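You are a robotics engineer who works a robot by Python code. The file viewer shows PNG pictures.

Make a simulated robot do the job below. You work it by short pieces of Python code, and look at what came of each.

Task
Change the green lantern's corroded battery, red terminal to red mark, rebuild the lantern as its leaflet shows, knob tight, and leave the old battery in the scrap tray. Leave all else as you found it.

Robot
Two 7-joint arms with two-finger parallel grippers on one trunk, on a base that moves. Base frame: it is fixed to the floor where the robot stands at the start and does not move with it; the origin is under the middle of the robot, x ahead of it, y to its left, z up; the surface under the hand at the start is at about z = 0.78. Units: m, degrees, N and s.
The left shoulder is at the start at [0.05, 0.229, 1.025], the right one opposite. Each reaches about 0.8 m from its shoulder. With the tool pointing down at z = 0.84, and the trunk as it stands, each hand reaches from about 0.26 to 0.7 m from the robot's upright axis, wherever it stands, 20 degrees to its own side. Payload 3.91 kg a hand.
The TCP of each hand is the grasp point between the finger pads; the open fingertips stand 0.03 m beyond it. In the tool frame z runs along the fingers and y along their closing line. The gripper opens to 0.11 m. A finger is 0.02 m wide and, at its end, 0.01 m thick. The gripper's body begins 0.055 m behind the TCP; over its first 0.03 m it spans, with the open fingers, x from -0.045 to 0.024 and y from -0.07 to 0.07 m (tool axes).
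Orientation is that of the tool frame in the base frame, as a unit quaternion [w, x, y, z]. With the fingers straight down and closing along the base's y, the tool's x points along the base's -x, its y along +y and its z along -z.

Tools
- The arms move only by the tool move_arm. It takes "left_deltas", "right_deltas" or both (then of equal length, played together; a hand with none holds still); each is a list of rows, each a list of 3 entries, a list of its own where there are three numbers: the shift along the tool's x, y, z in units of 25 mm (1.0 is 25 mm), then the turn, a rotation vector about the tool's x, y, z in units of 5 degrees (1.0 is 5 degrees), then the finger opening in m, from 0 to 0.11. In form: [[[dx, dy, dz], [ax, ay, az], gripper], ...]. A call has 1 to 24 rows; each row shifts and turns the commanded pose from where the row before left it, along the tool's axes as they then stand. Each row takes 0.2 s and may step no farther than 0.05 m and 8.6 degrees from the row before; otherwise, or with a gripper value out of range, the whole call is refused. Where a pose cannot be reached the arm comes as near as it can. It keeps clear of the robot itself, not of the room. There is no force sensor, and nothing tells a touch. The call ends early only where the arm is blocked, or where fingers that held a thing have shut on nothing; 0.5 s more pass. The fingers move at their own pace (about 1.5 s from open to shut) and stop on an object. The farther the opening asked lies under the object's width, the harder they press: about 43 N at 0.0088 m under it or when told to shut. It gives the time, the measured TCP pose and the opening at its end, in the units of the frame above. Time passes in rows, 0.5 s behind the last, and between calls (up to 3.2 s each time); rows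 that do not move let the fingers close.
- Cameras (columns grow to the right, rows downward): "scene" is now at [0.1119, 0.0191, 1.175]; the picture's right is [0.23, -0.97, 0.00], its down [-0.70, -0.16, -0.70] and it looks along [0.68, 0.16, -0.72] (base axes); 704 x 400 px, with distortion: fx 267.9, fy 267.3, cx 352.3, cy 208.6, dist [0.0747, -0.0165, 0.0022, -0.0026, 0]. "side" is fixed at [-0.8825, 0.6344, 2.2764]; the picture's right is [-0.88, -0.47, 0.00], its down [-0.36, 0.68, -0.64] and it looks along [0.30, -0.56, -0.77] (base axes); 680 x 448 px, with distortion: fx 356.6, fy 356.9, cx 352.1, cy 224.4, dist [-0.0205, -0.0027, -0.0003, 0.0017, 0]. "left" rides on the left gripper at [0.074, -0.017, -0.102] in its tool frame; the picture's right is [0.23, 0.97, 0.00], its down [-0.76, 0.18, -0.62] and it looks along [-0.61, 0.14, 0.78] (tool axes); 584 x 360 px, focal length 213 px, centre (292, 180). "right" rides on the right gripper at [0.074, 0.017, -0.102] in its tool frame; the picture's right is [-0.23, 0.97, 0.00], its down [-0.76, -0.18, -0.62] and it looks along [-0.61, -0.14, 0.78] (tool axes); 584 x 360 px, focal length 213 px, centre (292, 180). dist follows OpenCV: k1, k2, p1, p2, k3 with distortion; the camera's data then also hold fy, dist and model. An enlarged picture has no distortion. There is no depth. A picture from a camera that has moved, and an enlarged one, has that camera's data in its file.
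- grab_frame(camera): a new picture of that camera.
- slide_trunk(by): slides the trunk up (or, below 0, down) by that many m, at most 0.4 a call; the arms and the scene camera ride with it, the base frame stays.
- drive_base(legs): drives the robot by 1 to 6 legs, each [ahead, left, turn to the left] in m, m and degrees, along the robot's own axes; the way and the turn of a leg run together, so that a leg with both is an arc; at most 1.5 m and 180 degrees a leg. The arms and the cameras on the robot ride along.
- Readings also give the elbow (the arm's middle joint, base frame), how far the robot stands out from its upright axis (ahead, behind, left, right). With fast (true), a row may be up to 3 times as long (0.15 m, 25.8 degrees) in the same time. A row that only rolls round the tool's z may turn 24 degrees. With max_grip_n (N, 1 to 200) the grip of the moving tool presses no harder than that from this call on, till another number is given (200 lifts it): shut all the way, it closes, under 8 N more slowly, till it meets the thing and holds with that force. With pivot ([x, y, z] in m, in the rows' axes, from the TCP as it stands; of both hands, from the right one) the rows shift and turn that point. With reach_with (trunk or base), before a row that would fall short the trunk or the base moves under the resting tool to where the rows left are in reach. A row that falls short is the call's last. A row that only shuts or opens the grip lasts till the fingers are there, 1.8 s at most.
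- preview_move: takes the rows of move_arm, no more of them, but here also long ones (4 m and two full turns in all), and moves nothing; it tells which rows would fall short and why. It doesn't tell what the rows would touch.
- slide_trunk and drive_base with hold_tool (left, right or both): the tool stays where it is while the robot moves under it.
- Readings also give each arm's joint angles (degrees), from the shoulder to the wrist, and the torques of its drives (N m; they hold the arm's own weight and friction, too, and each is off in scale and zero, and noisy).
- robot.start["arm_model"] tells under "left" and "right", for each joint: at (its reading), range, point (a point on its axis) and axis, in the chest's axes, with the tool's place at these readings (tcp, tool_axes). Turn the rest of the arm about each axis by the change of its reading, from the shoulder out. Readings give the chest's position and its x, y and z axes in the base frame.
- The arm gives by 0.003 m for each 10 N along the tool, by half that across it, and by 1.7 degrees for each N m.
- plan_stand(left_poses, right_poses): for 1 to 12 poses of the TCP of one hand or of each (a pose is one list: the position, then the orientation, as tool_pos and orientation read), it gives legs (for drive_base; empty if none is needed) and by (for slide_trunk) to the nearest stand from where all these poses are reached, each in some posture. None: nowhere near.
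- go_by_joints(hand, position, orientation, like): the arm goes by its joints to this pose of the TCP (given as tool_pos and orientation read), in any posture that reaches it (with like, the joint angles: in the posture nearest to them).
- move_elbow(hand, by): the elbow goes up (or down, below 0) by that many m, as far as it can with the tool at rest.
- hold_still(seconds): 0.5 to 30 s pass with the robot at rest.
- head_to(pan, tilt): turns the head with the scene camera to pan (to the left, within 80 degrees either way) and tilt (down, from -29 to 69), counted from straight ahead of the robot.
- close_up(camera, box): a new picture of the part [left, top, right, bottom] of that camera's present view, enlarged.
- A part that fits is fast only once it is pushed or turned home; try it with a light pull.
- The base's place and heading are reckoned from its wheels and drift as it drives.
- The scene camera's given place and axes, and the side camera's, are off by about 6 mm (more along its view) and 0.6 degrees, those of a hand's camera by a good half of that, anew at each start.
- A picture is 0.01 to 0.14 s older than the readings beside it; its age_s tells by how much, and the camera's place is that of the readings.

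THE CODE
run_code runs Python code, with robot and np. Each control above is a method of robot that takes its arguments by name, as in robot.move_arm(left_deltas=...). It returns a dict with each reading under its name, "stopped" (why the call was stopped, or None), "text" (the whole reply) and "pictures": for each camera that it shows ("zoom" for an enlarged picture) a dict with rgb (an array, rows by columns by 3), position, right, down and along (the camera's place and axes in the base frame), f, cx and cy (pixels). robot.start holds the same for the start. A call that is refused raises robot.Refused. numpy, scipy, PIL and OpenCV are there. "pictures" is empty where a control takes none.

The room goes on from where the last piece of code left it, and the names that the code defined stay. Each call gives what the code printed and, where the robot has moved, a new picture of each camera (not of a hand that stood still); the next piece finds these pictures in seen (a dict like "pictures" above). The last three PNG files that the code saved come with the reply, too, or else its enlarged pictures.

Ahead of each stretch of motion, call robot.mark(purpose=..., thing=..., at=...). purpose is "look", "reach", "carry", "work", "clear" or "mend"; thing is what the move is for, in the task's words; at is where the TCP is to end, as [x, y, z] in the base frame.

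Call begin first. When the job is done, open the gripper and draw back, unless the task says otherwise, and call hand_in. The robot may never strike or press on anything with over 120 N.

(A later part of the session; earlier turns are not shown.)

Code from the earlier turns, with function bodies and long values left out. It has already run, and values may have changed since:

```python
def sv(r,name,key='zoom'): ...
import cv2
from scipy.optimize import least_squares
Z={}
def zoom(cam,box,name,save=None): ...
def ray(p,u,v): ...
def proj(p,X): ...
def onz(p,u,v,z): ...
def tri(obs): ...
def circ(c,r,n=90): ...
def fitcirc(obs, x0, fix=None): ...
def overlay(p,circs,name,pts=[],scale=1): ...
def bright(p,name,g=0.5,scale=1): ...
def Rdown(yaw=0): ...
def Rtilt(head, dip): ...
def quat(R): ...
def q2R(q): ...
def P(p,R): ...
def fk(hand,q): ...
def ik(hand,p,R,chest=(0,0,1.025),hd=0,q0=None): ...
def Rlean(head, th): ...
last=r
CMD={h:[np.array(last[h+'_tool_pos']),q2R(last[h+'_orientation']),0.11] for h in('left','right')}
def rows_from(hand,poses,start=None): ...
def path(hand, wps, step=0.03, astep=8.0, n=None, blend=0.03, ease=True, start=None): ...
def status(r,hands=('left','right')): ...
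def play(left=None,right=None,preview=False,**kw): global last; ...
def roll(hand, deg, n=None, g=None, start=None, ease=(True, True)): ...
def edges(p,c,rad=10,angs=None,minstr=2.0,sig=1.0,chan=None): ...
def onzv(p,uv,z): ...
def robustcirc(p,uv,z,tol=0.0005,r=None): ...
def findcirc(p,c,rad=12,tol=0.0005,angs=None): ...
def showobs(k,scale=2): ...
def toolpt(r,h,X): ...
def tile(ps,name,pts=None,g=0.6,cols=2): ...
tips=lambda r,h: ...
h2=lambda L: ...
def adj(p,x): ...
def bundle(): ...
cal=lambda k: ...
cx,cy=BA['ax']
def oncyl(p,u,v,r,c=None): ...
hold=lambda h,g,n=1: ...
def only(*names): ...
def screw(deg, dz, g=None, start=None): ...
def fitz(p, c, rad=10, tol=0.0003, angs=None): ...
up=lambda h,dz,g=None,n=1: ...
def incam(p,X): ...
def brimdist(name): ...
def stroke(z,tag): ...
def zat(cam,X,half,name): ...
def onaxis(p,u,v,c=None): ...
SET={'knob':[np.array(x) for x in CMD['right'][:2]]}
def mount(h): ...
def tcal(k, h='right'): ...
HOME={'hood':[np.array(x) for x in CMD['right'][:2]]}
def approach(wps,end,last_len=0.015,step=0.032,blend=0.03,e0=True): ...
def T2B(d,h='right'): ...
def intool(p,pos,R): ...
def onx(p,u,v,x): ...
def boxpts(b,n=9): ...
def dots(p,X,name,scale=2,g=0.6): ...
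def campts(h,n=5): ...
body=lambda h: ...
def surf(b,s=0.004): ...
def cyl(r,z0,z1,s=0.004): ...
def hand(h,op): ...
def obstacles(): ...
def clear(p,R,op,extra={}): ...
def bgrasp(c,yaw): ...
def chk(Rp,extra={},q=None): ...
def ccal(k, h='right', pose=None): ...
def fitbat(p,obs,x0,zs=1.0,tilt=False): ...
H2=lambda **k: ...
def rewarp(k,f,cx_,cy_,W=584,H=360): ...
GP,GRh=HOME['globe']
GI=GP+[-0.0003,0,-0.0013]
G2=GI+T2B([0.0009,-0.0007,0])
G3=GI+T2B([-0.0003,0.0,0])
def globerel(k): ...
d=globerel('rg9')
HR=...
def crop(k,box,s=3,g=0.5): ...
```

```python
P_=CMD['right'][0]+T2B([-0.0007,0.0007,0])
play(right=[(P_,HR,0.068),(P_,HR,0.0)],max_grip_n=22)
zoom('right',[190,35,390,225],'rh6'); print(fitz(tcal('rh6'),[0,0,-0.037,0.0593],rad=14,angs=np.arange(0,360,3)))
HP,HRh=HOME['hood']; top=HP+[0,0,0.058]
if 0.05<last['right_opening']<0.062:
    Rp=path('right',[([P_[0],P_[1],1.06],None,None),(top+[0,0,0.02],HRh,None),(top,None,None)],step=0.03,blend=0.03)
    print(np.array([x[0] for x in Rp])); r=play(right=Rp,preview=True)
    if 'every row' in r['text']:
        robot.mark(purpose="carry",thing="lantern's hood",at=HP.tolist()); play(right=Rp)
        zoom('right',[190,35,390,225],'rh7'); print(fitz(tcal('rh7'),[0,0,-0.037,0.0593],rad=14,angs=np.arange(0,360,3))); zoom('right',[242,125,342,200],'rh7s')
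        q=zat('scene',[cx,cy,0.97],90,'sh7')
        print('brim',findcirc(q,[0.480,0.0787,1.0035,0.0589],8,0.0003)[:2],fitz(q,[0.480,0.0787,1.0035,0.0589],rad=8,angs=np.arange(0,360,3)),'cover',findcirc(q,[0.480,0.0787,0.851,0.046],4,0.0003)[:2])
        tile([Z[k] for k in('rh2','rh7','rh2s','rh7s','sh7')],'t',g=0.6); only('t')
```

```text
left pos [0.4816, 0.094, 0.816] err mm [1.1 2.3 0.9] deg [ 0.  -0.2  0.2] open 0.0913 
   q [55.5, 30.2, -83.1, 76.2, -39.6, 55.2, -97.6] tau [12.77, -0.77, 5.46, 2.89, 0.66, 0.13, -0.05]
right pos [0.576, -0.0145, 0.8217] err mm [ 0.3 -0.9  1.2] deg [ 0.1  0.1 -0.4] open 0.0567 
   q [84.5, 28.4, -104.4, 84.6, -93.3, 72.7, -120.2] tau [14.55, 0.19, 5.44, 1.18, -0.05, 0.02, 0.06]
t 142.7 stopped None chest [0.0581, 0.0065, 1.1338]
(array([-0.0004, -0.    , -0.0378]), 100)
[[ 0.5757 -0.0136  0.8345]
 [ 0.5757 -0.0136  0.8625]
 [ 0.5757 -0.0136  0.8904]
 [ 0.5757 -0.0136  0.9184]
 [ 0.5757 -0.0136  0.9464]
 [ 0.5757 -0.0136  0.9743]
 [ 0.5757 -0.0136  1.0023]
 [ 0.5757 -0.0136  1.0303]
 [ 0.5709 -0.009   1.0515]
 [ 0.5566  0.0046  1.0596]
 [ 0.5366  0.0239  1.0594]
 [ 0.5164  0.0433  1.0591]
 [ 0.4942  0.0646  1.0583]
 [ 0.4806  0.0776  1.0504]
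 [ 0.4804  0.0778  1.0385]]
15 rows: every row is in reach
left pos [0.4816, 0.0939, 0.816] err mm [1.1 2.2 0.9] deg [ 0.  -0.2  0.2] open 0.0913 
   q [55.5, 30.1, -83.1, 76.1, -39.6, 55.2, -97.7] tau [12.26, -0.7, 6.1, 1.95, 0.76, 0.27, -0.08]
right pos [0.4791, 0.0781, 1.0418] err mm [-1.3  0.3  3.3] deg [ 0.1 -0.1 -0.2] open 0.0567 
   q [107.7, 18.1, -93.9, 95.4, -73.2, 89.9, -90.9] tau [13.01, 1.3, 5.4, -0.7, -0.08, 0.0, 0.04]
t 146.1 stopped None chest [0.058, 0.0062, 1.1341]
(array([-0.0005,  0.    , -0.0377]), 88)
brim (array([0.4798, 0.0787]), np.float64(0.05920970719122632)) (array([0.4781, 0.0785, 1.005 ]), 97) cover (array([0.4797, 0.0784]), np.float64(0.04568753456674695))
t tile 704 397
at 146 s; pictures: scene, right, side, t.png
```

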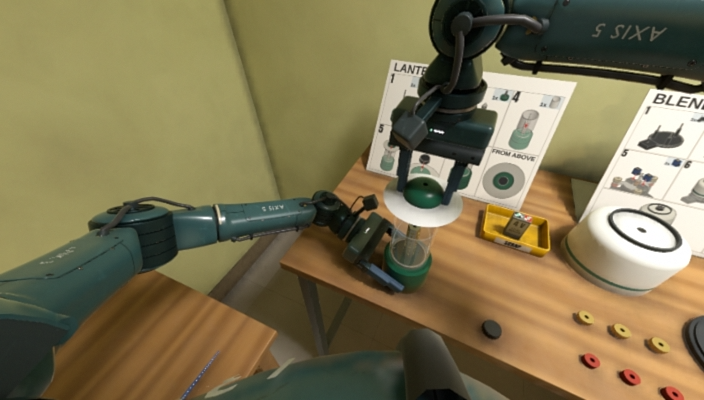

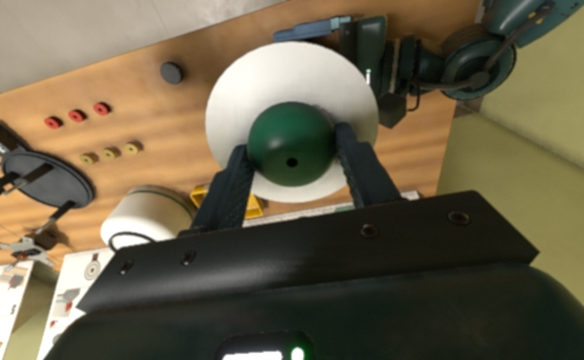

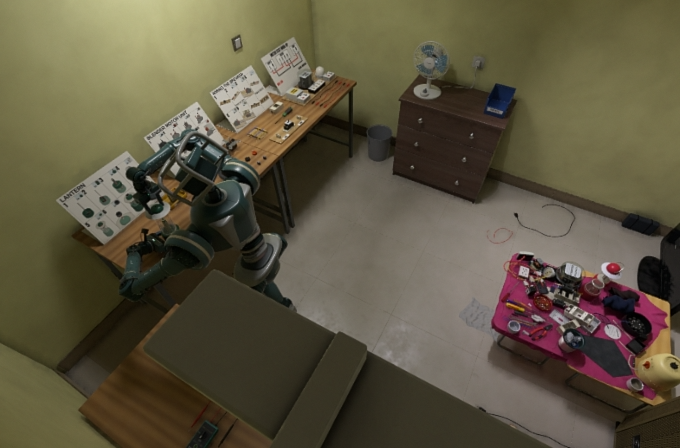

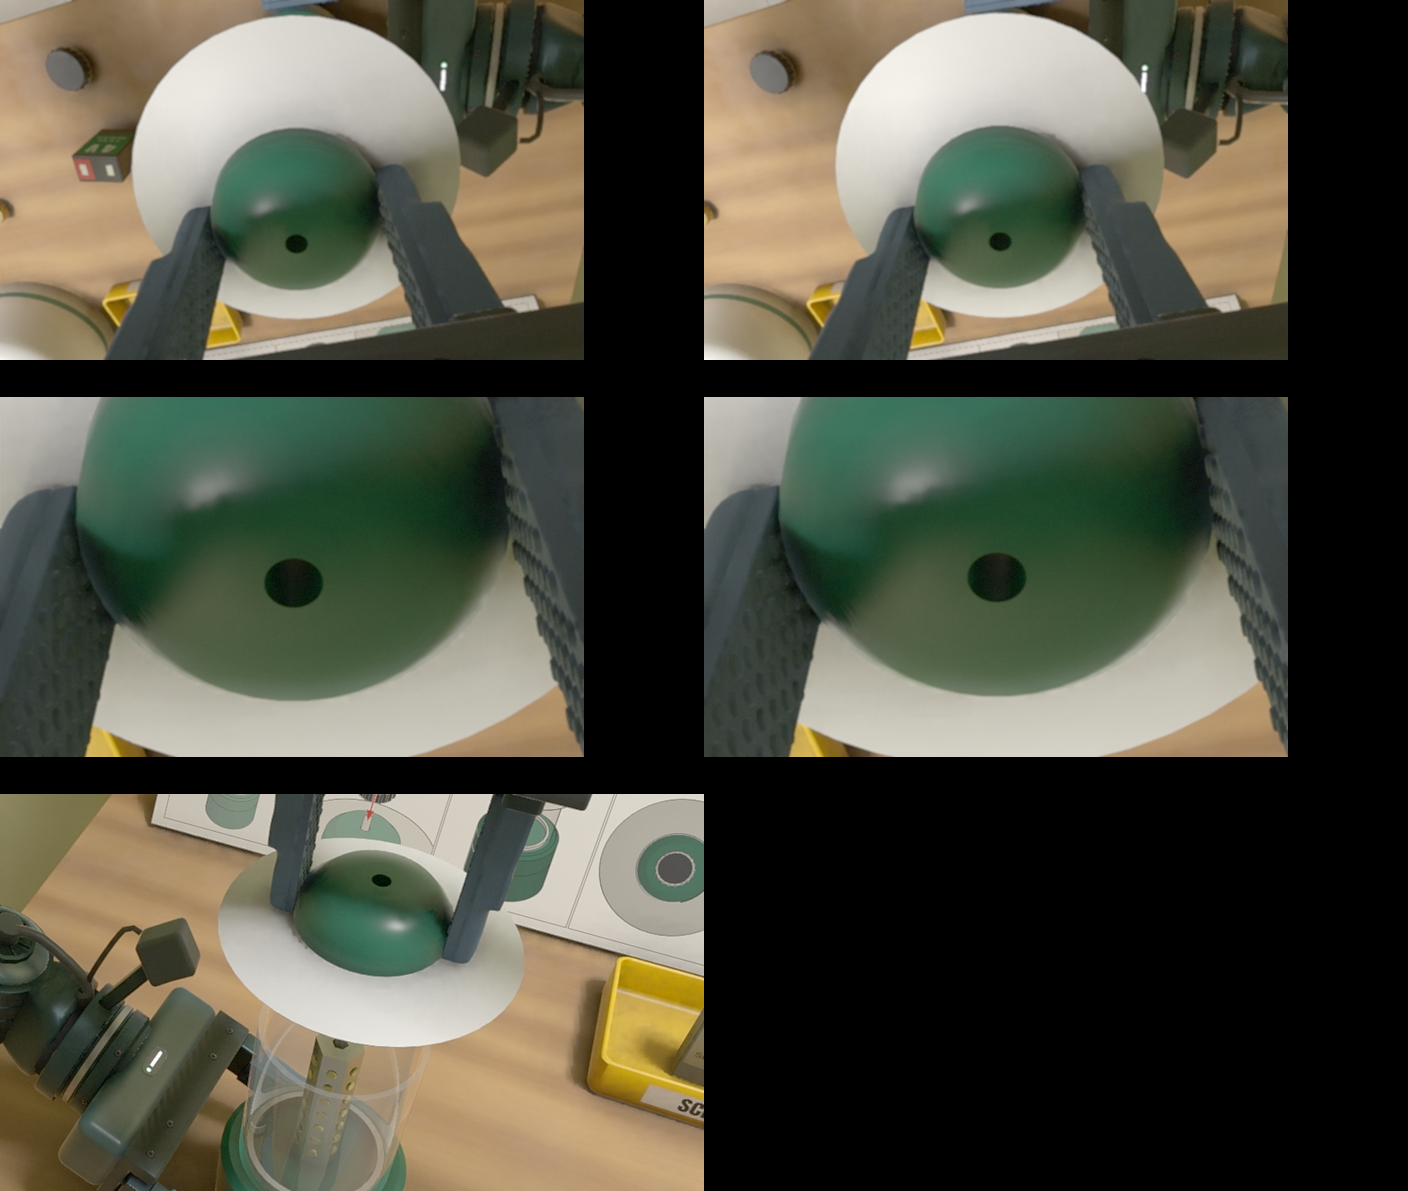

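```python
HI=HP+[0.0015,0,0]
play(right=[(HP+[0.001,0,0.051],HRh,0.0),(HI+[0,0,0.044],HRh,0.0)])
def hoodchk(k):
    q=zat('scene',[cx,cy,0.97],90,k); z=last['right_tool_pos'][2]-0.036
    print('brim at reading z',findcirc(q,[0.480,0.0787,z,0.0589],8,0.0003)[:2],'free',fitz(q,[0.480,0.0787,z,0.0589],rad=8,angs=np.arange(0,360,3)),'cover',findcirc(q,[0.480,0.0787,0.851,0.046],4,0.0003)[:2])
hoodchk('sh8'); hoodchk('sh8')
print('stud now',onz(cal('sg3'),225+(1017-624+.5)/2.6-.5,90+(37+.5)/2.6-.5,0.9847),'stud then',onz(cal('sg'),225+(391+.5)/2.6-.5,90+(40+.5)/2.6-.5,0.9847),'stud with hood',onz(cal('sstud'),363,143,0.9847),'brim then',fitz(cal('sstud'),[0.480,0.0787,0.9453,0.0589],rad=8,angs=np.arange(0,360,3)))
only('sh8')
```

```text
left pos [0.4816, 0.0939, 0.816] err mm [1.1 2.2 0.9] deg [ 0.  -0.2  0.2] open 0.0913 
   q [55.5, 30.1, -83.1, 76.1, -39.6, 55.2, -97.7] tau [11.91, -1.05, 5.85, 2.08, 0.75, 0.27, -0.06]
right pos [0.4809, 0.0772, 1.0264] err mm [-1.  -0.6  1.9] deg [ 0.  -0.1 -0.2] open 0.0567 
   q [106.3, 18.3, -94.8, 95.7, -74.6, 88.7, -91.0] tau [13.05, 0.59, 5.34, -0.85, -0.07, -0.02, -0.01]
t 146.9 stopped None chest [0.0579, 0.0062, 1.1341]
brim at reading z (array([0.4811, 0.078 ]), np.float64(0.05899360822122421)) free (array([0.4806, 0.078 , 0.9909]), 102) cover (array([0.4796, 0.0784]), np.float64(0.04568171911375089))
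brim at reading z (array([0.4811, 0.078 ]), np.float64(0.05901795403875253)) free (array([0.4805, 0.078 , 0.9909]), 100) cover (array([0.4796, 0.0784]), np.float64(0.045669425284512344))
stud now [0.4805 0.079  0.9847] stud then [0.4803 0.079  0.9847] stud with hood [0.4804 0.0787 0.9847] brim then (array([0.4806, 0.0785, 0.9451]), 83)
at 147 s; pictures: scene, right, side, sh8.png
```

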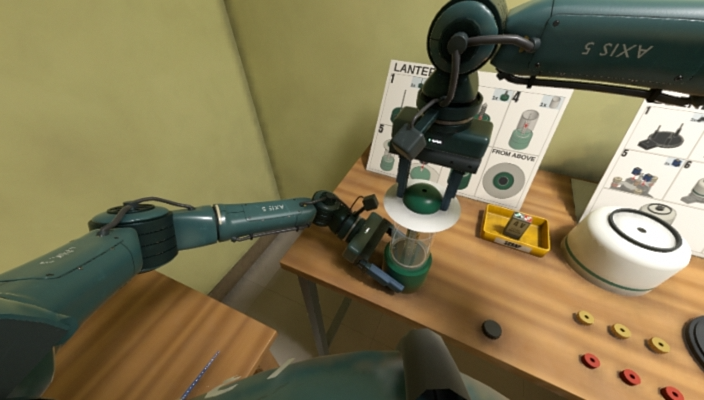

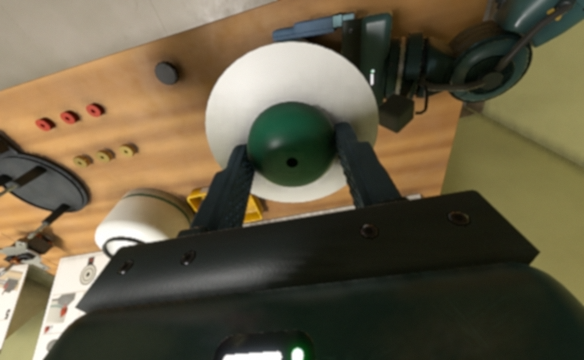

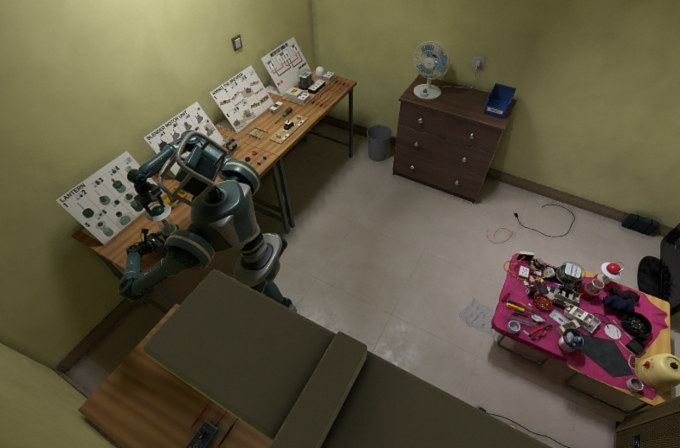

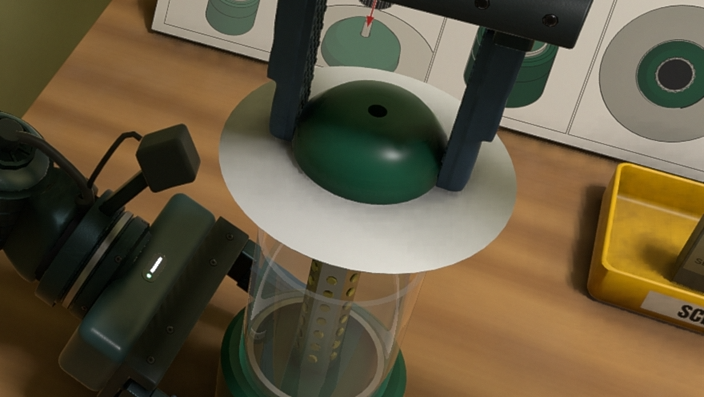

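```python
HI=HP+[0.0013,0.0006,0]
ez=lambda:last['right_tool_pos'][2]-CMD['right'][0][2]
play(right=[(HI+[0,0,z],HRh,0.0) for z in(0.041,0.037,0.033,0.029)]); hoodchk('sh9')
if ez()<0.0035:
    HI=HI+[-0.0004,0,0]
    play(right=[(HI+[0,0,z],HRh,0.0) for z in(0.024,0.018,0.012,0.007,0.003,-0.0005)]); hoodchk('sh9')
zoom('right',[190,35,390,225],'rh8'); print(fitz(tcal('rh8'),[0,0,-0.037,0.0593],rad=14,angs=np.arange(0,360,3))); zoom('right',[242,125,342,200],'rh8s')
tile([Z[k] for k in('rh1s','rh8s','sh9','rh8')],'t',g=0.6); only('t')
```

```text
left pos [0.4816, 0.0939, 0.816] err mm [1.1 2.2 0.9] deg [ 0.  -0.2  0.2] open 0.0913 
   q [55.5, 30.1, -83.1, 76.1, -39.6, 55.2, -97.7] tau [12.41, -0.5, 5.78, 2.52, 0.69, 0.18, 0.03]
right pos [0.4805, 0.078, 1.0105] err mm [-1.2 -0.4  1. ] deg [ 0.1 -0.1 -0.2] open 0.0567 
   q [104.9, 18.1, -95.7, 96.2, -76.1, 87.3, -90.6] tau [13.38, 0.53, 5.54, -0.56, -0.09, 0.01, 0.06]
t 148.0 stopped None chest [0.058, 0.0063, 1.1341]
brim at reading z (array([0.4819, 0.0795]), np.float64(0.05915932333757188)) free (array([0.4808, 0.0794, 0.9755]), 89) cover (array([0.4797, 0.0784]), np.float64(0.04568918376235402))
left pos [0.4817, 0.0939, 0.816] err mm [1.2 2.2 0.9] deg [-0.1 -0.1  0.2] open 0.0913 
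   q [55.5, 30.0, -83.1, 75.9, -39.5, 55.3, -97.7] tau [12.11, -0.74, 5.83, 3.55, 0.68, 0.28, -0.08]
right pos [0.4807, 0.0782, 0.9851] err mm [-0.6 -0.2  5.1] deg [ 0.6 -0.2 -0.3] open 0.0567 
   q [102.3, 18.4, -97.4, 97.3, -79.1, 84.6, -90.0] tau [11.11, 1.11, 3.28, -0.56, -0.25, 0.0, 0.0]
t 149.5 stopped None chest [0.0575, 0.0062, 1.1342]
brim at reading z (array([0.4793, 0.079 ]), np.float64(0.05802653122302941)) free (array([0.4838, 0.0794, 0.9444]), 56) cover (array([0.4799, 0.0786]), np.float64(0.045666155844676336))
(array([-0.0001,  0.0002, -0.0383]), 70)
t tile 704 397
at 150 s; pictures: scene, right, side, t.png
```

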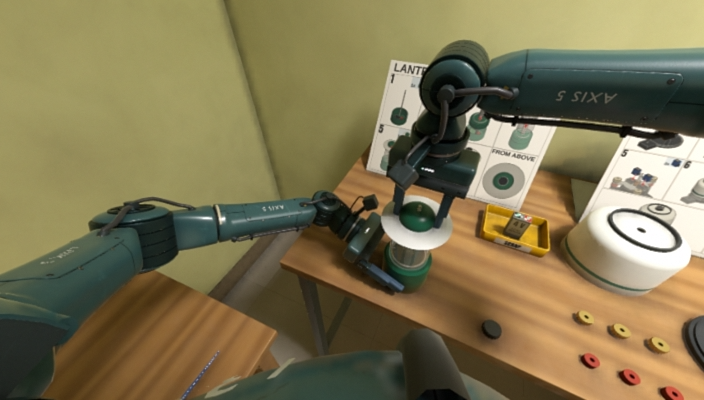

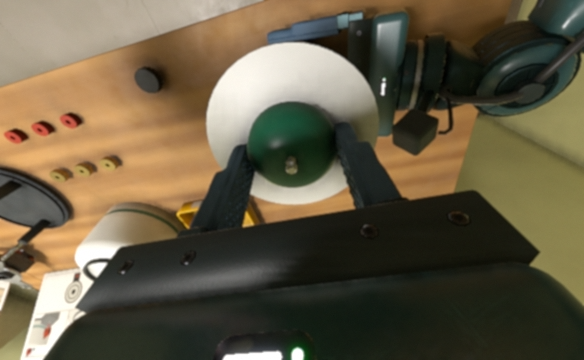

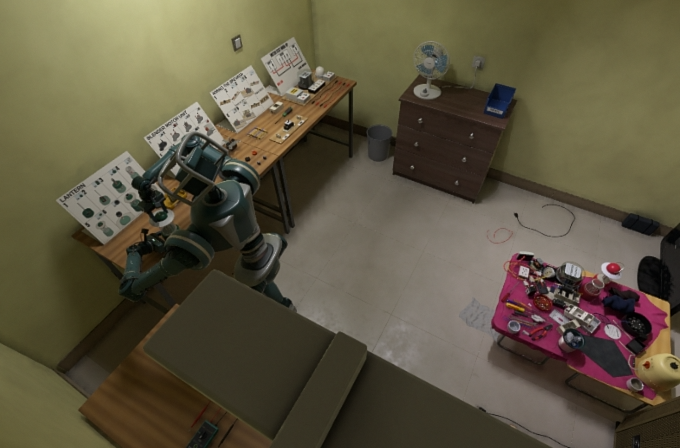

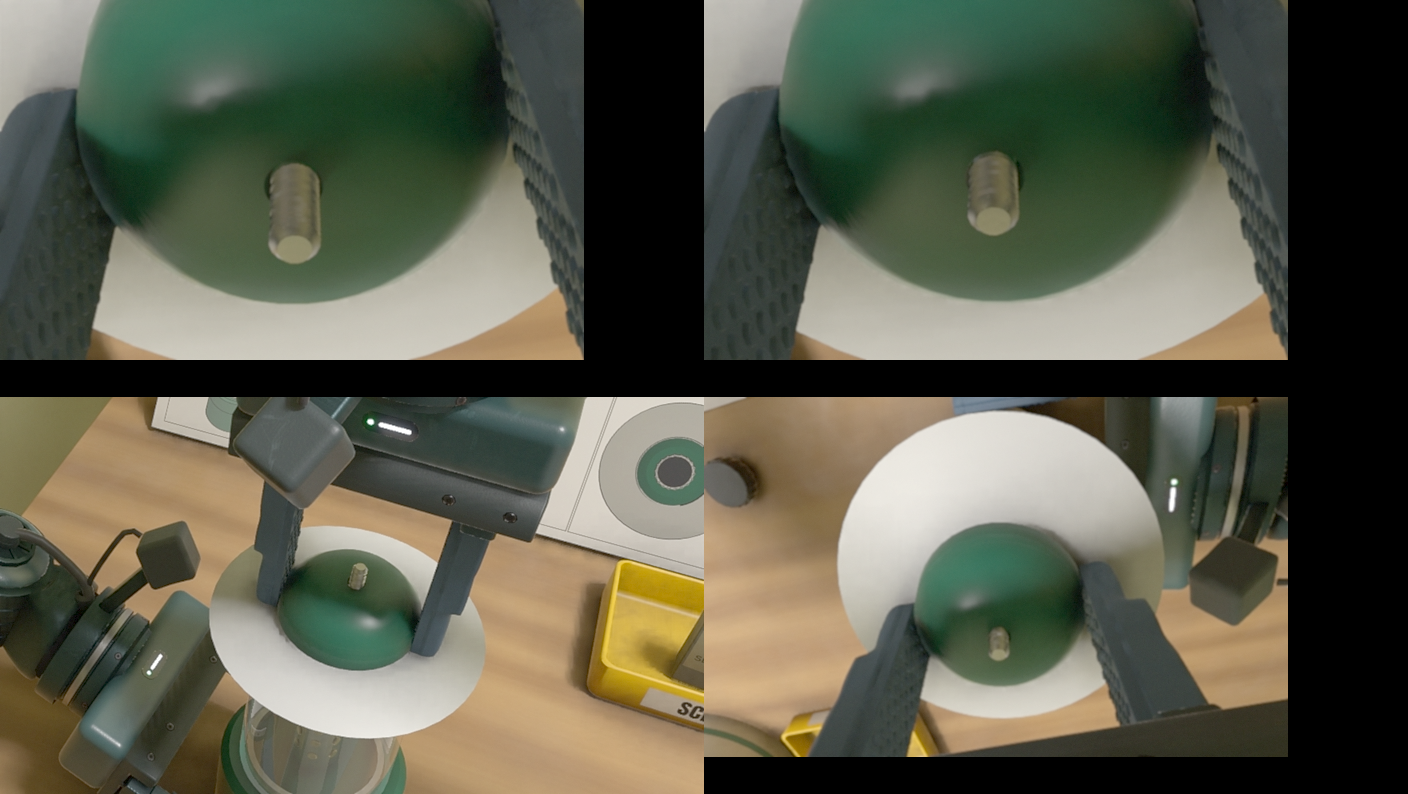

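```python
robot.mark(purpose="mend",thing="lantern's hood",at=HP.tolist())
H3=HI+[-0.0011,-0.0007,0]
play(right=[(HI+[0,0,0.004],HRh,0.0),(H3+[0,0,0.0055],HRh,0.0),(H3+[0,0,0.004],HRh,0.0),(H3+[0,0,0.002],HRh,0.0),(H3+[0,0,0.0],HRh,0.0)]); hoodchk('sh9')
zoom('right',[190,35,390,225],'rh9'); print(fitz(tcal('rh9'),[0,0,-0.037,0.0593],rad=14,angs=np.arange(0,360,3))); zoom('right',[242,125,342,200],'rh9s')
tile([Z[k] for k in('rh1s','rh9s','sh9','rh9')],'t',g=0.6); only('t')
```

```text
left pos [0.4816, 0.0939, 0.816] err mm [1.1 2.2 0.9] deg [-0.1 -0.2  0.3] open 0.0913 
   q [55.5, 30.1, -83.1, 76.1, -39.6, 55.2, -97.7] tau [12.53, -1.08, 6.05, 2.5, 0.86, 0.38, -0.08]
right pos [0.4797, 0.0771, 0.9825] err mm [-0.5 -0.6  2. ] deg [ 0.2  0.  -0.3] open 0.0564 
   q [102.1, 18.4, -97.5, 97.4, -79.0, 84.8, -89.9] tau [12.25, 0.14, 4.66, -0.15, -0.12, 0.11, 0.0]
t 150.7 stopped None chest [0.0579, 0.0062, 1.1341]
brim at reading z (array([0.4787, 0.0777]), np.float64(0.0581531300974917)) free (array([0.4826, 0.0781, 0.9423]), 57) cover (array([0.4797, 0.0784]), np.float64(0.04565336334816342))
(array([-0.    ,  0.0003, -0.0382]), 71)
t tile 704 397
at 151 s; pictures: scene, side, t.png
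```

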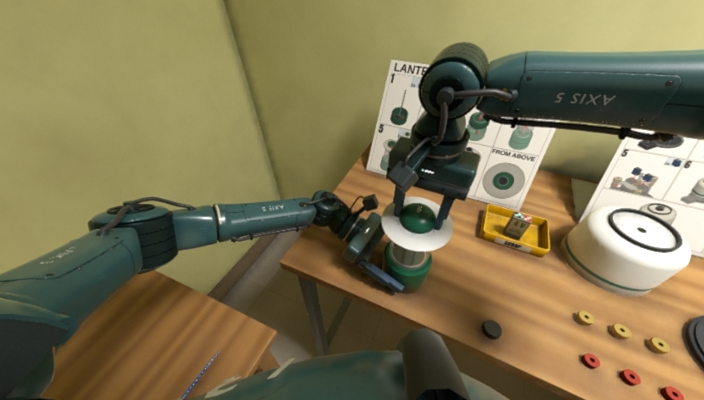

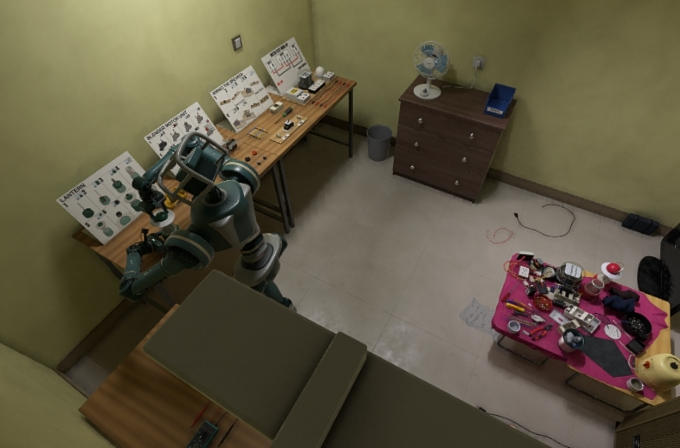

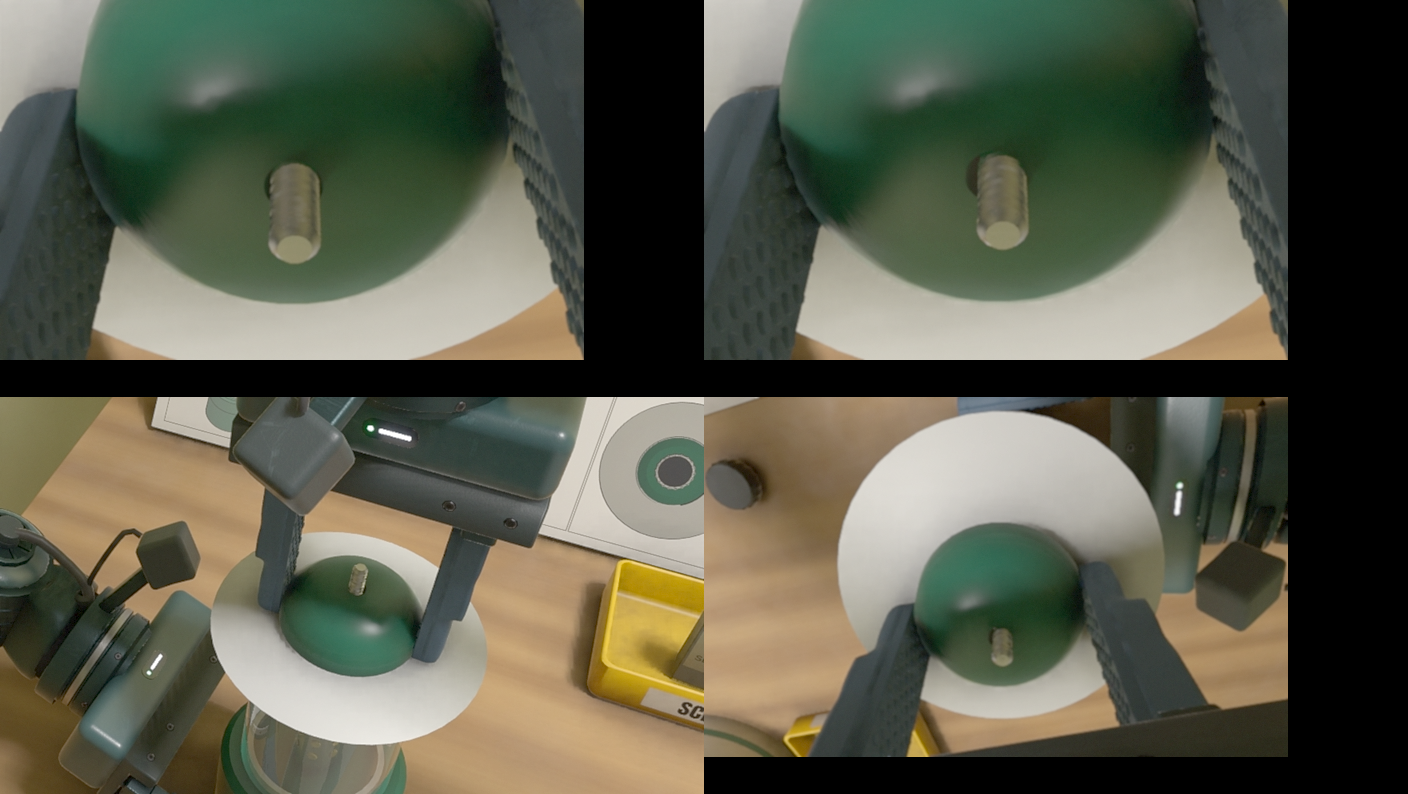

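```python
def fit5(p,c,rad=8):
    e=edges(p,c,rad,np.arange(0,360,2)); o=np.array(p['position']); D=onzv(p,e,c[2])-o
    def res(x):
        n=np.array([-x[3],-x[4],1.]); t=((x[:3]-o)@n)/(D@n); X=o+D*t[:,None]; return (np.linalg.norm(X-x[:3],axis=1)-c[3])/0.0002
    s=least_squares(res,[*c[:3],0,0],loss='soft_l1',x_scale=[.001]*3+[.01]*2); s=least_squares(res,s.x,loss='cauchy',x_scale=[.001]*3+[.01]*2)
    return s.x[:3],np.round(np.degrees(s.x[3:]),2),int((abs(s.fun)<2).sum())
for k in('rh1','rh7','rh8','rh9'): print(k,fit5(tcal(k),[0,0,-0.0375,0.0593]))
for k in('sstud','sh9'): print(k,fit5(cal(k),[0.4805,0.0785,0.9453,0.0589]))
robot.mark(purpose="clear",thing="lantern's hood",at=HP.tolist())
play(right=hold('right',0.072))
zoom('right',[190,35,390,225],'rh10'); zoom('right',[242,125,342,200],'rh10s'); zat('scene',[cx,cy,0.95],60,'sh10')
print(fit5(tcal('rh10'),[0,0,-0.0375,0.0593]),fit5(cal('sh10'),[0.4805,0.0785,0.9453,0.0589]))
tile([Z[k] for k in('rh1s','rh10s','sh10','rh10')],'t',g=0.6); only('t')
```

```text
rh1 (array([ 0.    ,  0.0001, -0.0376]), array([ 0.15, -0.19]), 147)
rh7 (array([-0.0005,  0.0001, -0.0381]), array([ 0.41, -0.44]), 143)
rh8 (array([-0.0001,  0.0002, -0.038 ]), array([ 2.45, -0.  ]), 148)
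rh9 (array([-0.0001,  0.0002, -0.038 ]), array([2.57, 0.01]), 147)
sstud (array([0.4809, 0.0786, 0.9448]), array([ 0.16, -0.14]), 124)
sh9 (array([0.4816, 0.078 , 0.9461]), array([2.71, 0.39]), 156)
left pos [0.4816, 0.0939, 0.816] err mm [1.1 2.2 0.9] deg [-0.1 -0.2  0.3] open 0.0913 
   q [55.5, 30.1, -83.1, 76.1, -39.6, 55.2, -97.7] tau [11.97, -0.56, 5.88, 2.51, 0.82, 0.26, -0.07]
right pos [0.4795, 0.0782, 0.9822] err mm [-0.7  0.5  1.7] deg [ 0.1  0.1 -0.3] open 0.0723 
   q [102.0, 18.3, -97.5, 97.2, -79.0, 84.8, -89.9] tau [13.72, 1.15, 5.61, 0.04, -0.03, 0.08, 0.06]
t 151.3 stopped None chest [0.0579, 0.0062, 1.134]
(array([ 0.    , -0.0004, -0.0384]), array([ 0.29, -0.48]), 147) (array([0.4814, 0.078 , 0.9445]), array([ 0.27, -0.15]), 156)
t tile 704 397
at 151 s; pictures: scene, right, side, t.png
```

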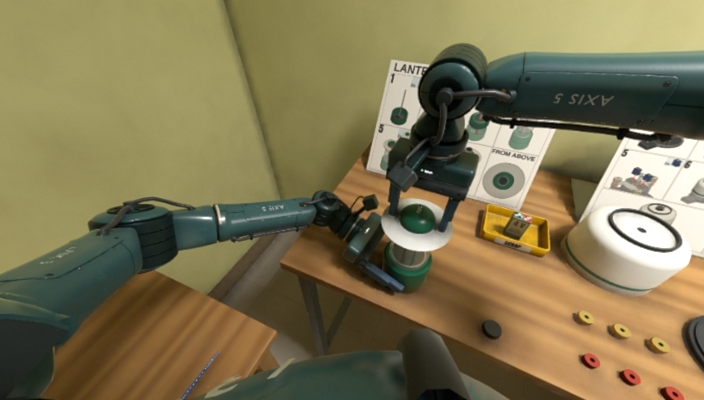

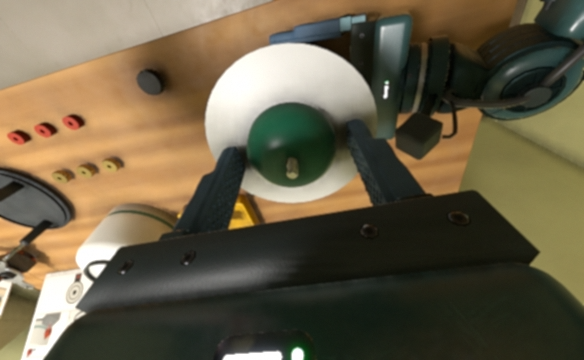

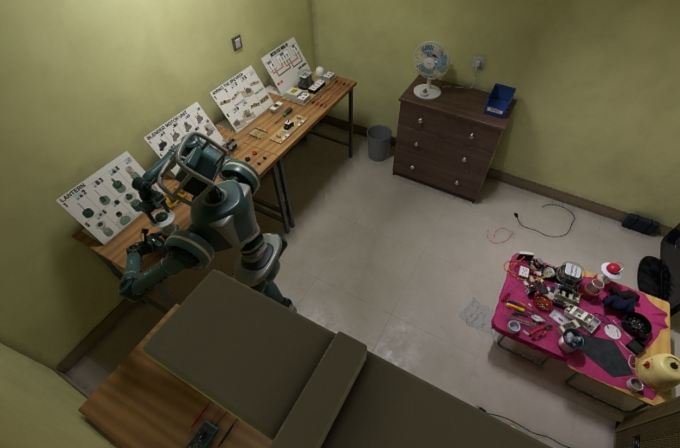

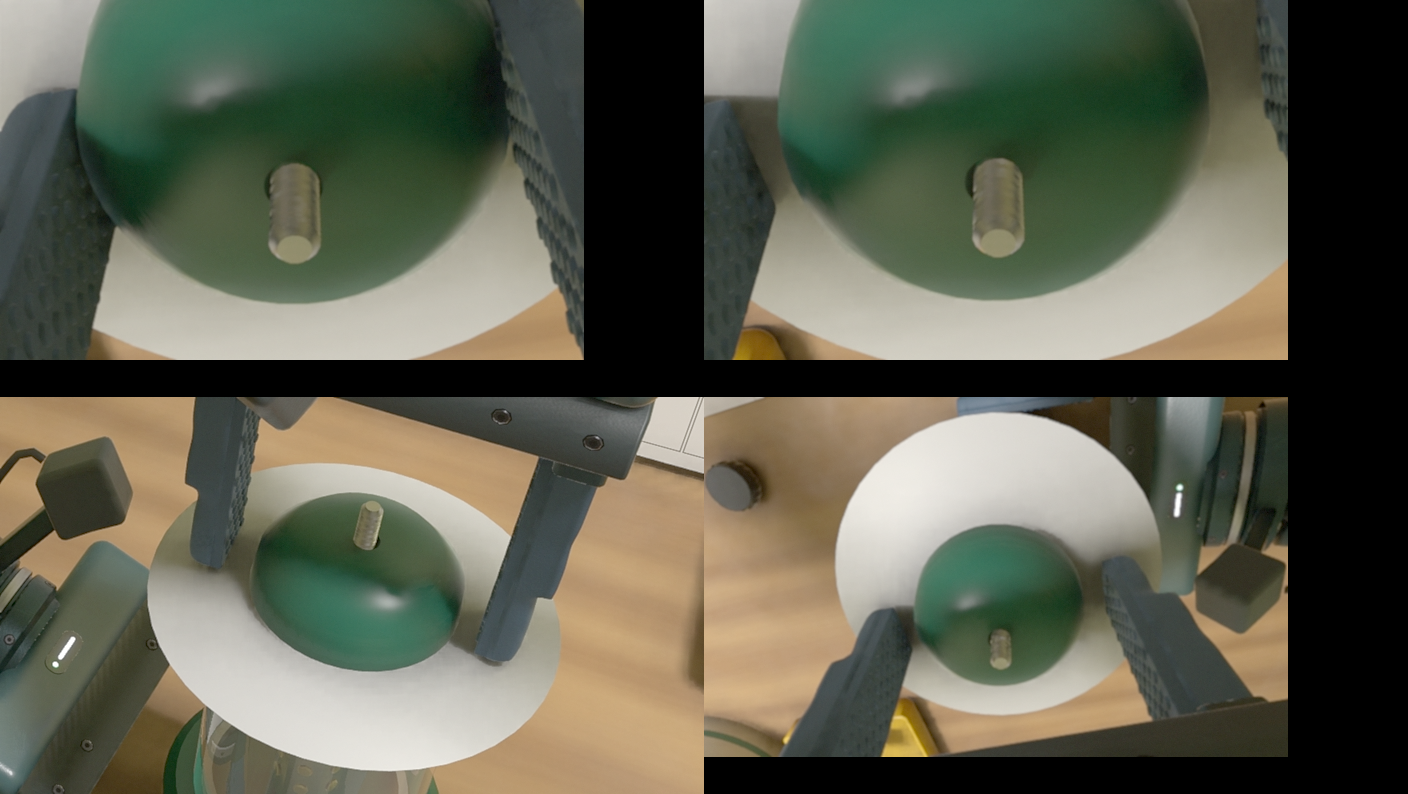

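```python
KS,KR=SET['knob']; KS=KS+[-0.0006,0,0.0008]; p0=CMD['right'][0]
Rp=approach([([*p0[:2],1.045],None,None),([*KS[:2],1.04],KR,0.046),(KS+[0,0,0.018],None,None)],KS,step=0.035,blend=0.04)
print(np.array([x[0] for x in Rp])); r=play(right=Rp,preview=True)
def knobfit(k): return fitz(tcal(k),[-0.001,0,-0.018,0.0137],rad=7,tol=0.00015,angs=np.arange(0,360,3))
if 'every row' in r['text']:
    robot.mark(purpose="reach",thing="lantern's knob",at=KS.tolist()); play(right=Rp,max_grip_n=200)
    zoom('right',[230,100,350,200],'rk1')
    for k in('kn_held','kn_rel','rk1'): print(k,knobfit(k),findcirc(tcal(k),[-0.001,0,-0.018,0.0137],7,0.00015)[:2])
    zat('scene',[cx,cy,0.97],45,'sstud2'); print(fit5(cal('sstud2'),[0.4805,0.0785,0.9453,0.0589]))
    tile([Z[k] for k in('sstud','sstud2','kn_rel','rk1')],'t',g=0.6); only('t')
```

```text
[[ 0.4802  0.0777  0.9973]
 [ 0.4795  0.0753  1.0268]
 [ 0.4752  0.058   1.0418]
 [ 0.4672  0.0266  1.0435]
 [ 0.459  -0.0059  1.0426]
 [ 0.4507 -0.0384  1.0416]
 [ 0.4429 -0.0695  1.0393]
 [ 0.4379 -0.089   1.0254]
 [ 0.4364 -0.095   0.9979]
 [ 0.4364 -0.095   0.9644]
 [ 0.4364 -0.095   0.9308]
 [ 0.4364 -0.095   0.8973]
 [ 0.4364 -0.095   0.8638]
 [ 0.4364 -0.095   0.8303]
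 [ 0.4364 -0.095   0.8183]
 [ 0.4364 -0.095   0.8123]]
16 rows: every row is in reach
left pos [0.4816, 0.0939, 0.816] err mm [1.1 2.2 0.9] deg [-0.1 -0.2  0.3] open 0.0913 
   q [55.6, 30.2, -83.1, 76.3, -39.6, 55.1, -97.6] tau [12.12, -0.18, 6.09, 2.58, 0.78, 0.17, -0.14]
right pos [0.4341, -0.0955, 0.8143] err mm [-2.3 -0.5  2. ] deg [ 0.1  0.  -0.3] open 0.0465 
   q [85.2, 48.6, -111.5, 122.8, -106.9, 70.8, -90.1] tau [9.93, -0.02, 4.01, 1.89, -0.01, -0.01, 0.14]
t 154.9 stopped None chest [0.0589, 0.0062, 1.1335]
kn_held (array([-0.0033,  0.0006, -0.0154]), 85) (array([-0.0018,  0.0003]), np.float64(0.014015171610323193))
kn_rel (array([-0.0013,  0.0001, -0.017 ]), 90) (array([-0.0007, -0.    ]), np.float64(0.013826765566623248))
rk1 (array([-0.0043,  0.0013, -0.013 ]), 68) (array([-0.0013,  0.0004]), np.float64(0.014233866357735143))
(array([0.481 , 0.078 , 0.9448]), array([ 0.17, -0.15]), 124)
t tile 704 397
at 155 s; pictures: scene, right, side, t.png
```

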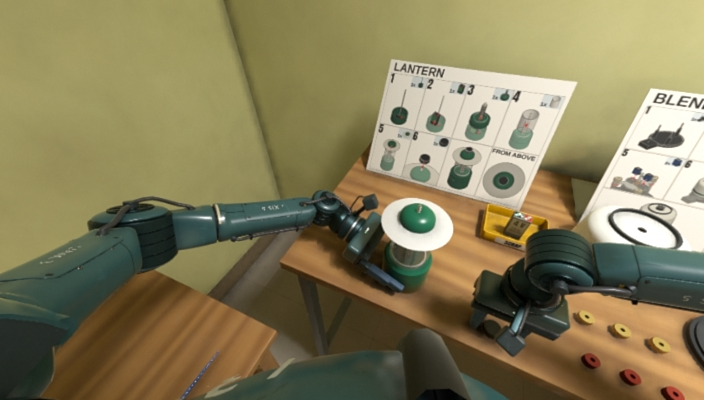

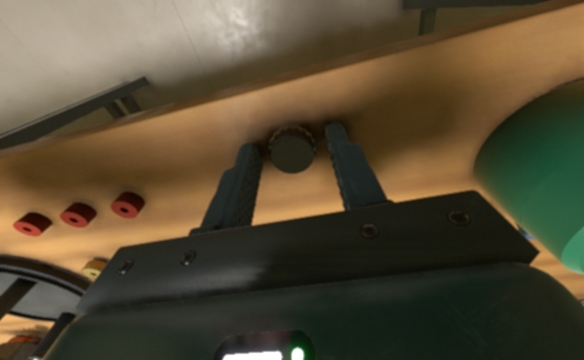

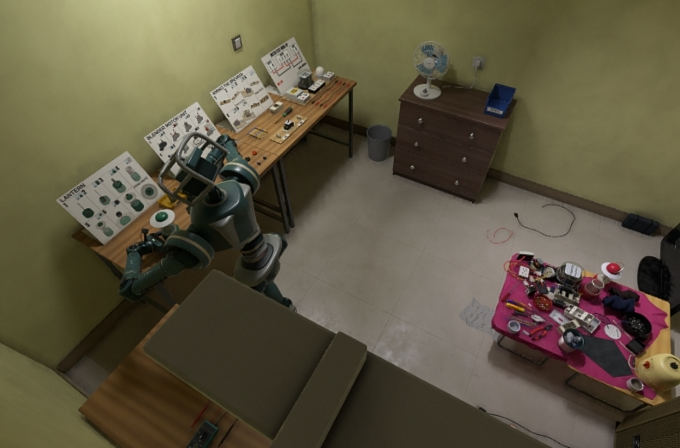

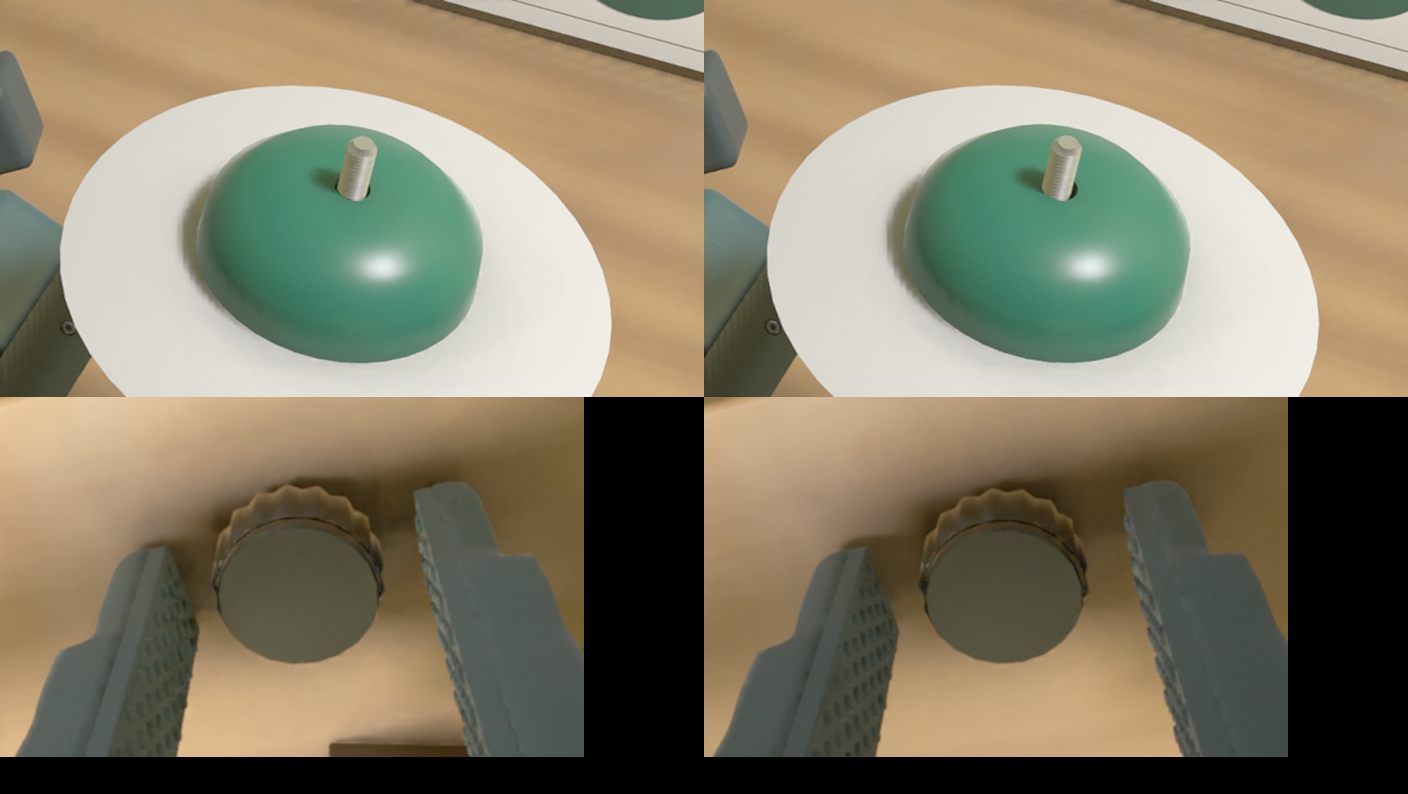

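```python
play(right=hold('right',0.0))
zoom('right',[230,100,350,200],'rk2')
K0=np.array([0.4800,0.0779,1.005]); p0=CMD['right'][0]; KRh=Rdown(68)
if 0.024<last['right_opening']<0.031:
    Rp=approach([([*p0[:2],1.06],Rdown(35),None),(K0+[0,0,0.058],KRh,None),(K0+[0,0,0.030],None,None)],K0+[0,0,0.017],step=0.03,blend=0.035)
    print(np.array([x[0] for x in Rp])); r=play(right=Rp,preview=True)
    if 'every row' in r['text']:
        robot.mark(purpose="carry",thing="lantern's knob",at=(K0+[0,0,0.005]).tolist()); play(right=Rp)
def brimtool(k):
    zoom('right',[205,30,380,195],k); X=fitz(tcal(k),[0,0,0.9437-last['right_tool_pos'][2],0.0593],rad=12,angs=np.arange(0,360,2)); print('brim in tool mm',X[0]*1000,X[1]); return X[0]
brimtool('rk3'); zoom('right',[230,100,350,200],'rk4'); zat('scene',[cx,cy,0.985],35,'sk1'); zat('side',[cx,cy,0.985],57,'dk1')
tile([Z[k] for k in('sk1','dk1','kn_held','rk4')],'t',g=0.6); only('t')
```

```text
left pos [0.4816, 0.0939, 0.816] err mm [1.1 2.2 0.9] deg [-0.1 -0.2  0.3] open 0.0913 
   q [55.6, 30.2, -83.1, 76.3, -39.6, 55.2, -97.6] tau [12.54, -0.48, 6.07, 2.43, 0.67, 0.17, -0.09]
right pos [0.4341, -0.0954, 0.8143] err mm [-2.3 -0.4  2. ] deg [ 0.1  0.  -0.3] open 0.0273 
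   q [85.2, 48.6, -111.4, 122.7, -106.9, 70.8, -90.0] tau [9.66, 0.51, 3.78, 1.87, 0.02, 0.06, 0.02]
t 155.6 stopped None chest [0.0589, 0.0062, 1.1335]
[[ 0.4364 -0.095   0.8269]
 [ 0.4364 -0.095   0.8562]
 [ 0.4364 -0.095   0.8855]
 [ 0.4364 -0.095   0.9148]
 [ 0.4364 -0.095   0.9441]
 [ 0.4364 -0.095   0.9734]
 [ 0.4364 -0.095   1.0027]
 [ 0.4365 -0.0947  1.0317]
 [ 0.4387 -0.0859  1.052 ]
 [ 0.4439 -0.0652  1.0604]
 [ 0.451  -0.037   1.061 ]
 [ 0.4582 -0.0086  1.0615]
 [ 0.4654  0.0198  1.062 ]
 [ 0.4729  0.0498  1.0624]
 [ 0.4792  0.0746  1.0563]
 [ 0.48    0.0779  1.035 ]
 [ 0.48    0.0779  1.0263]
 [ 0.48    0.0779  1.022 ]]
18 rows: every row is in reach
left pos [0.4816, 0.0939, 0.816] err mm [1.1 2.2 0.9] deg [-0.1 -0.2  0.3] open 0.0913 
   q [55.5, 30.1, -83.1, 76.2, -39.6, 55.2, -97.7] tau [12.7, -0.67, 5.47, 2.77, 0.66, 0.17, -0.05]
right pos [0.479, 0.0766, 1.0234] err mm [-1.  -1.3  1.4] deg [-0.2 -0.1 -0.6] open 0.0273 
   q [103.5, 18.1, -92.1, 95.9, -77.2, 90.9, -157.8] tau [13.66, 0.91, 5.3, -0.38, 0.0, 0.06, -0.01]
t 159.7 stopped None chest [0.0587, 0.0067, 1.1334]
brim in tool mm [ -0.4528  -0.1582 -79.5556] 141
t tile 704 449
at 160 s; pictures: scene, right, side, t.png
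```

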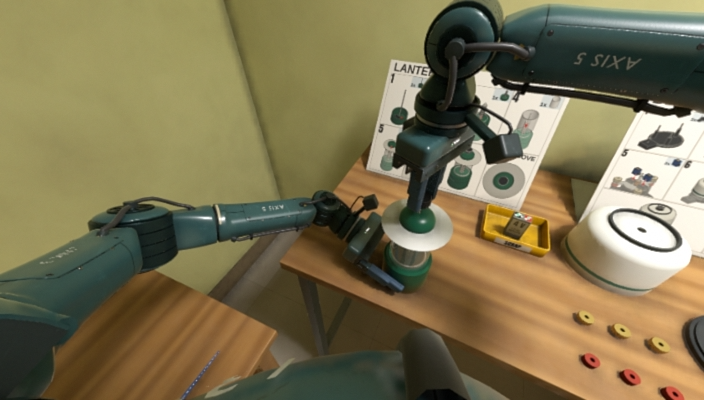

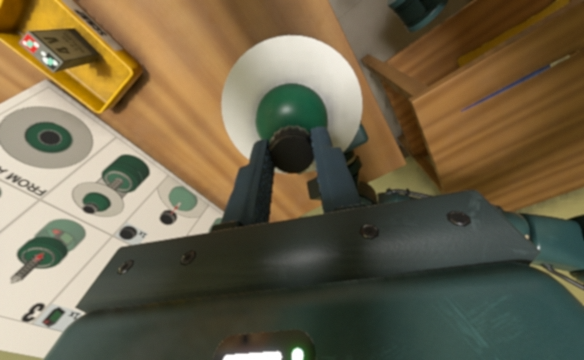

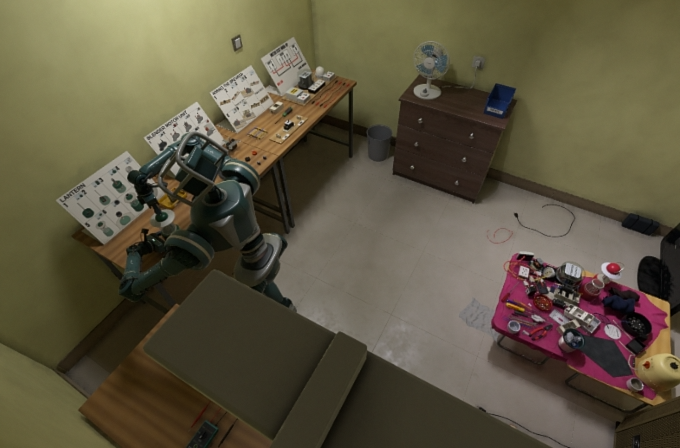

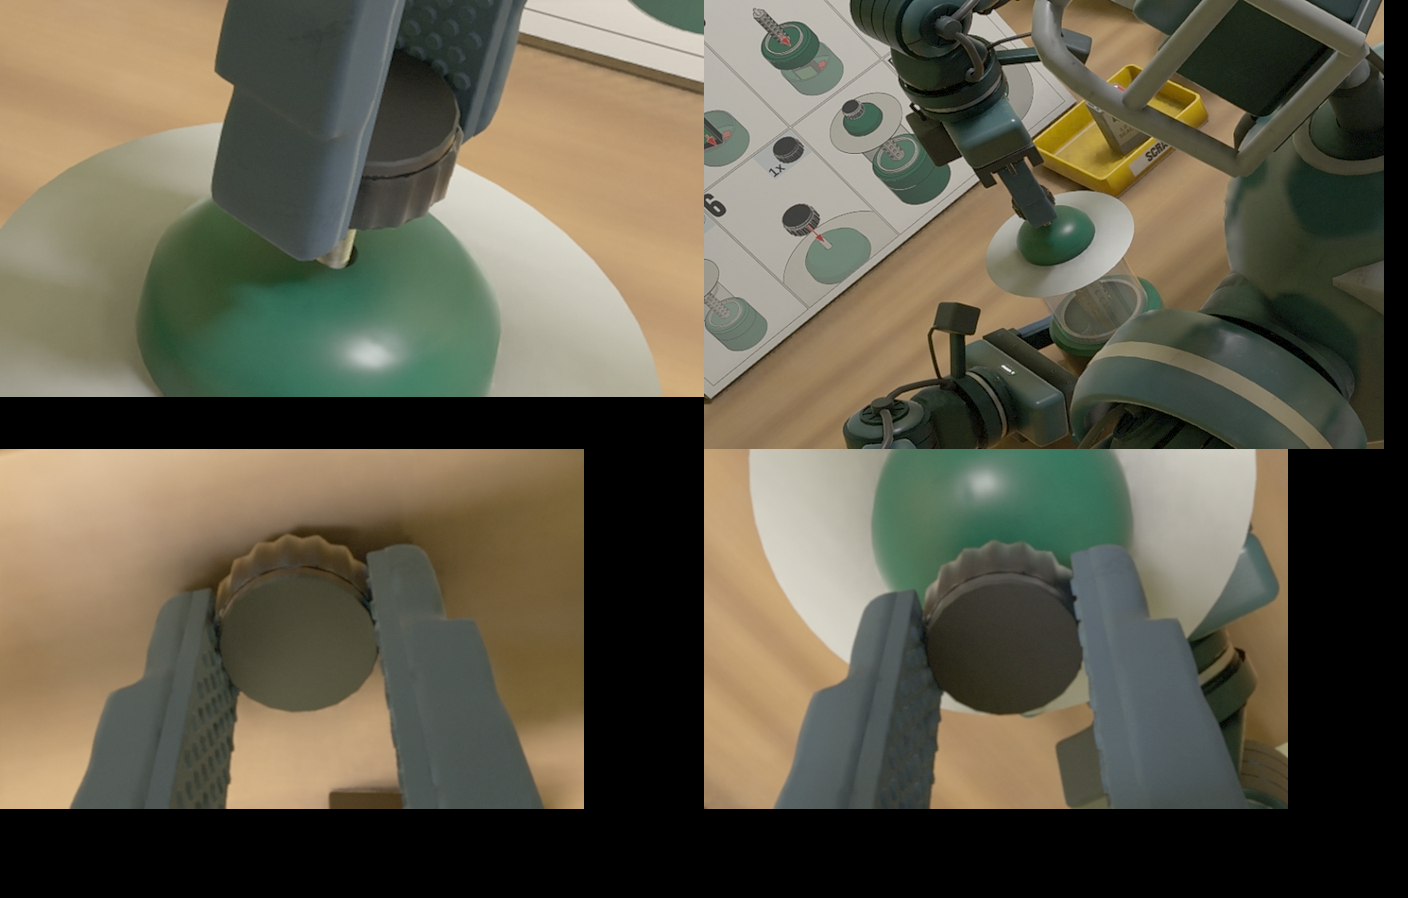

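```python
play(right=[(K0+[0,0,z],KRh,0.0) for z in(0.0145,0.011,0.008,0.005,0.003)])
brimtool('rk5'); zoom('right',[230,100,350,200],'rk6'); zat('scene',[cx,cy,0.985],35,'sk2')
tile([Z[k] for k in('sk1','sk2','rk4','rk6')],'t',g=0.6); only('t')
```

```text
left pos [0.4818, 0.0939, 0.816] err mm [1.3 2.2 0.9] deg [-0.1 -0.2  0.3] open 0.0913 
   q [55.6, 30.1, -83.1, 76.2, -39.6, 55.2, -97.6] tau [12.27, -0.67, 5.21, 3.09, 0.64, 0.25, -0.14]
right pos [0.4798, 0.0777, 1.0107] err mm [-0.2 -0.2  2.7] deg [ 0.   0.  -0.6] open 0.0273 
   q [103.1, 18.2, -93.7, 96.3, -77.6, 89.2, -157.8] tau [11.89, -0.1, 4.7, -0.01, -0.33, -0.17, 0.12]
t 160.9 stopped None chest [0.0587, 0.0066, 1.1332]
brim in tool mm [ -0.2293  -0.4885 -67.9543] 148
t tile 704 397
at 161 s; pictures: scene, right, side, t.png
```

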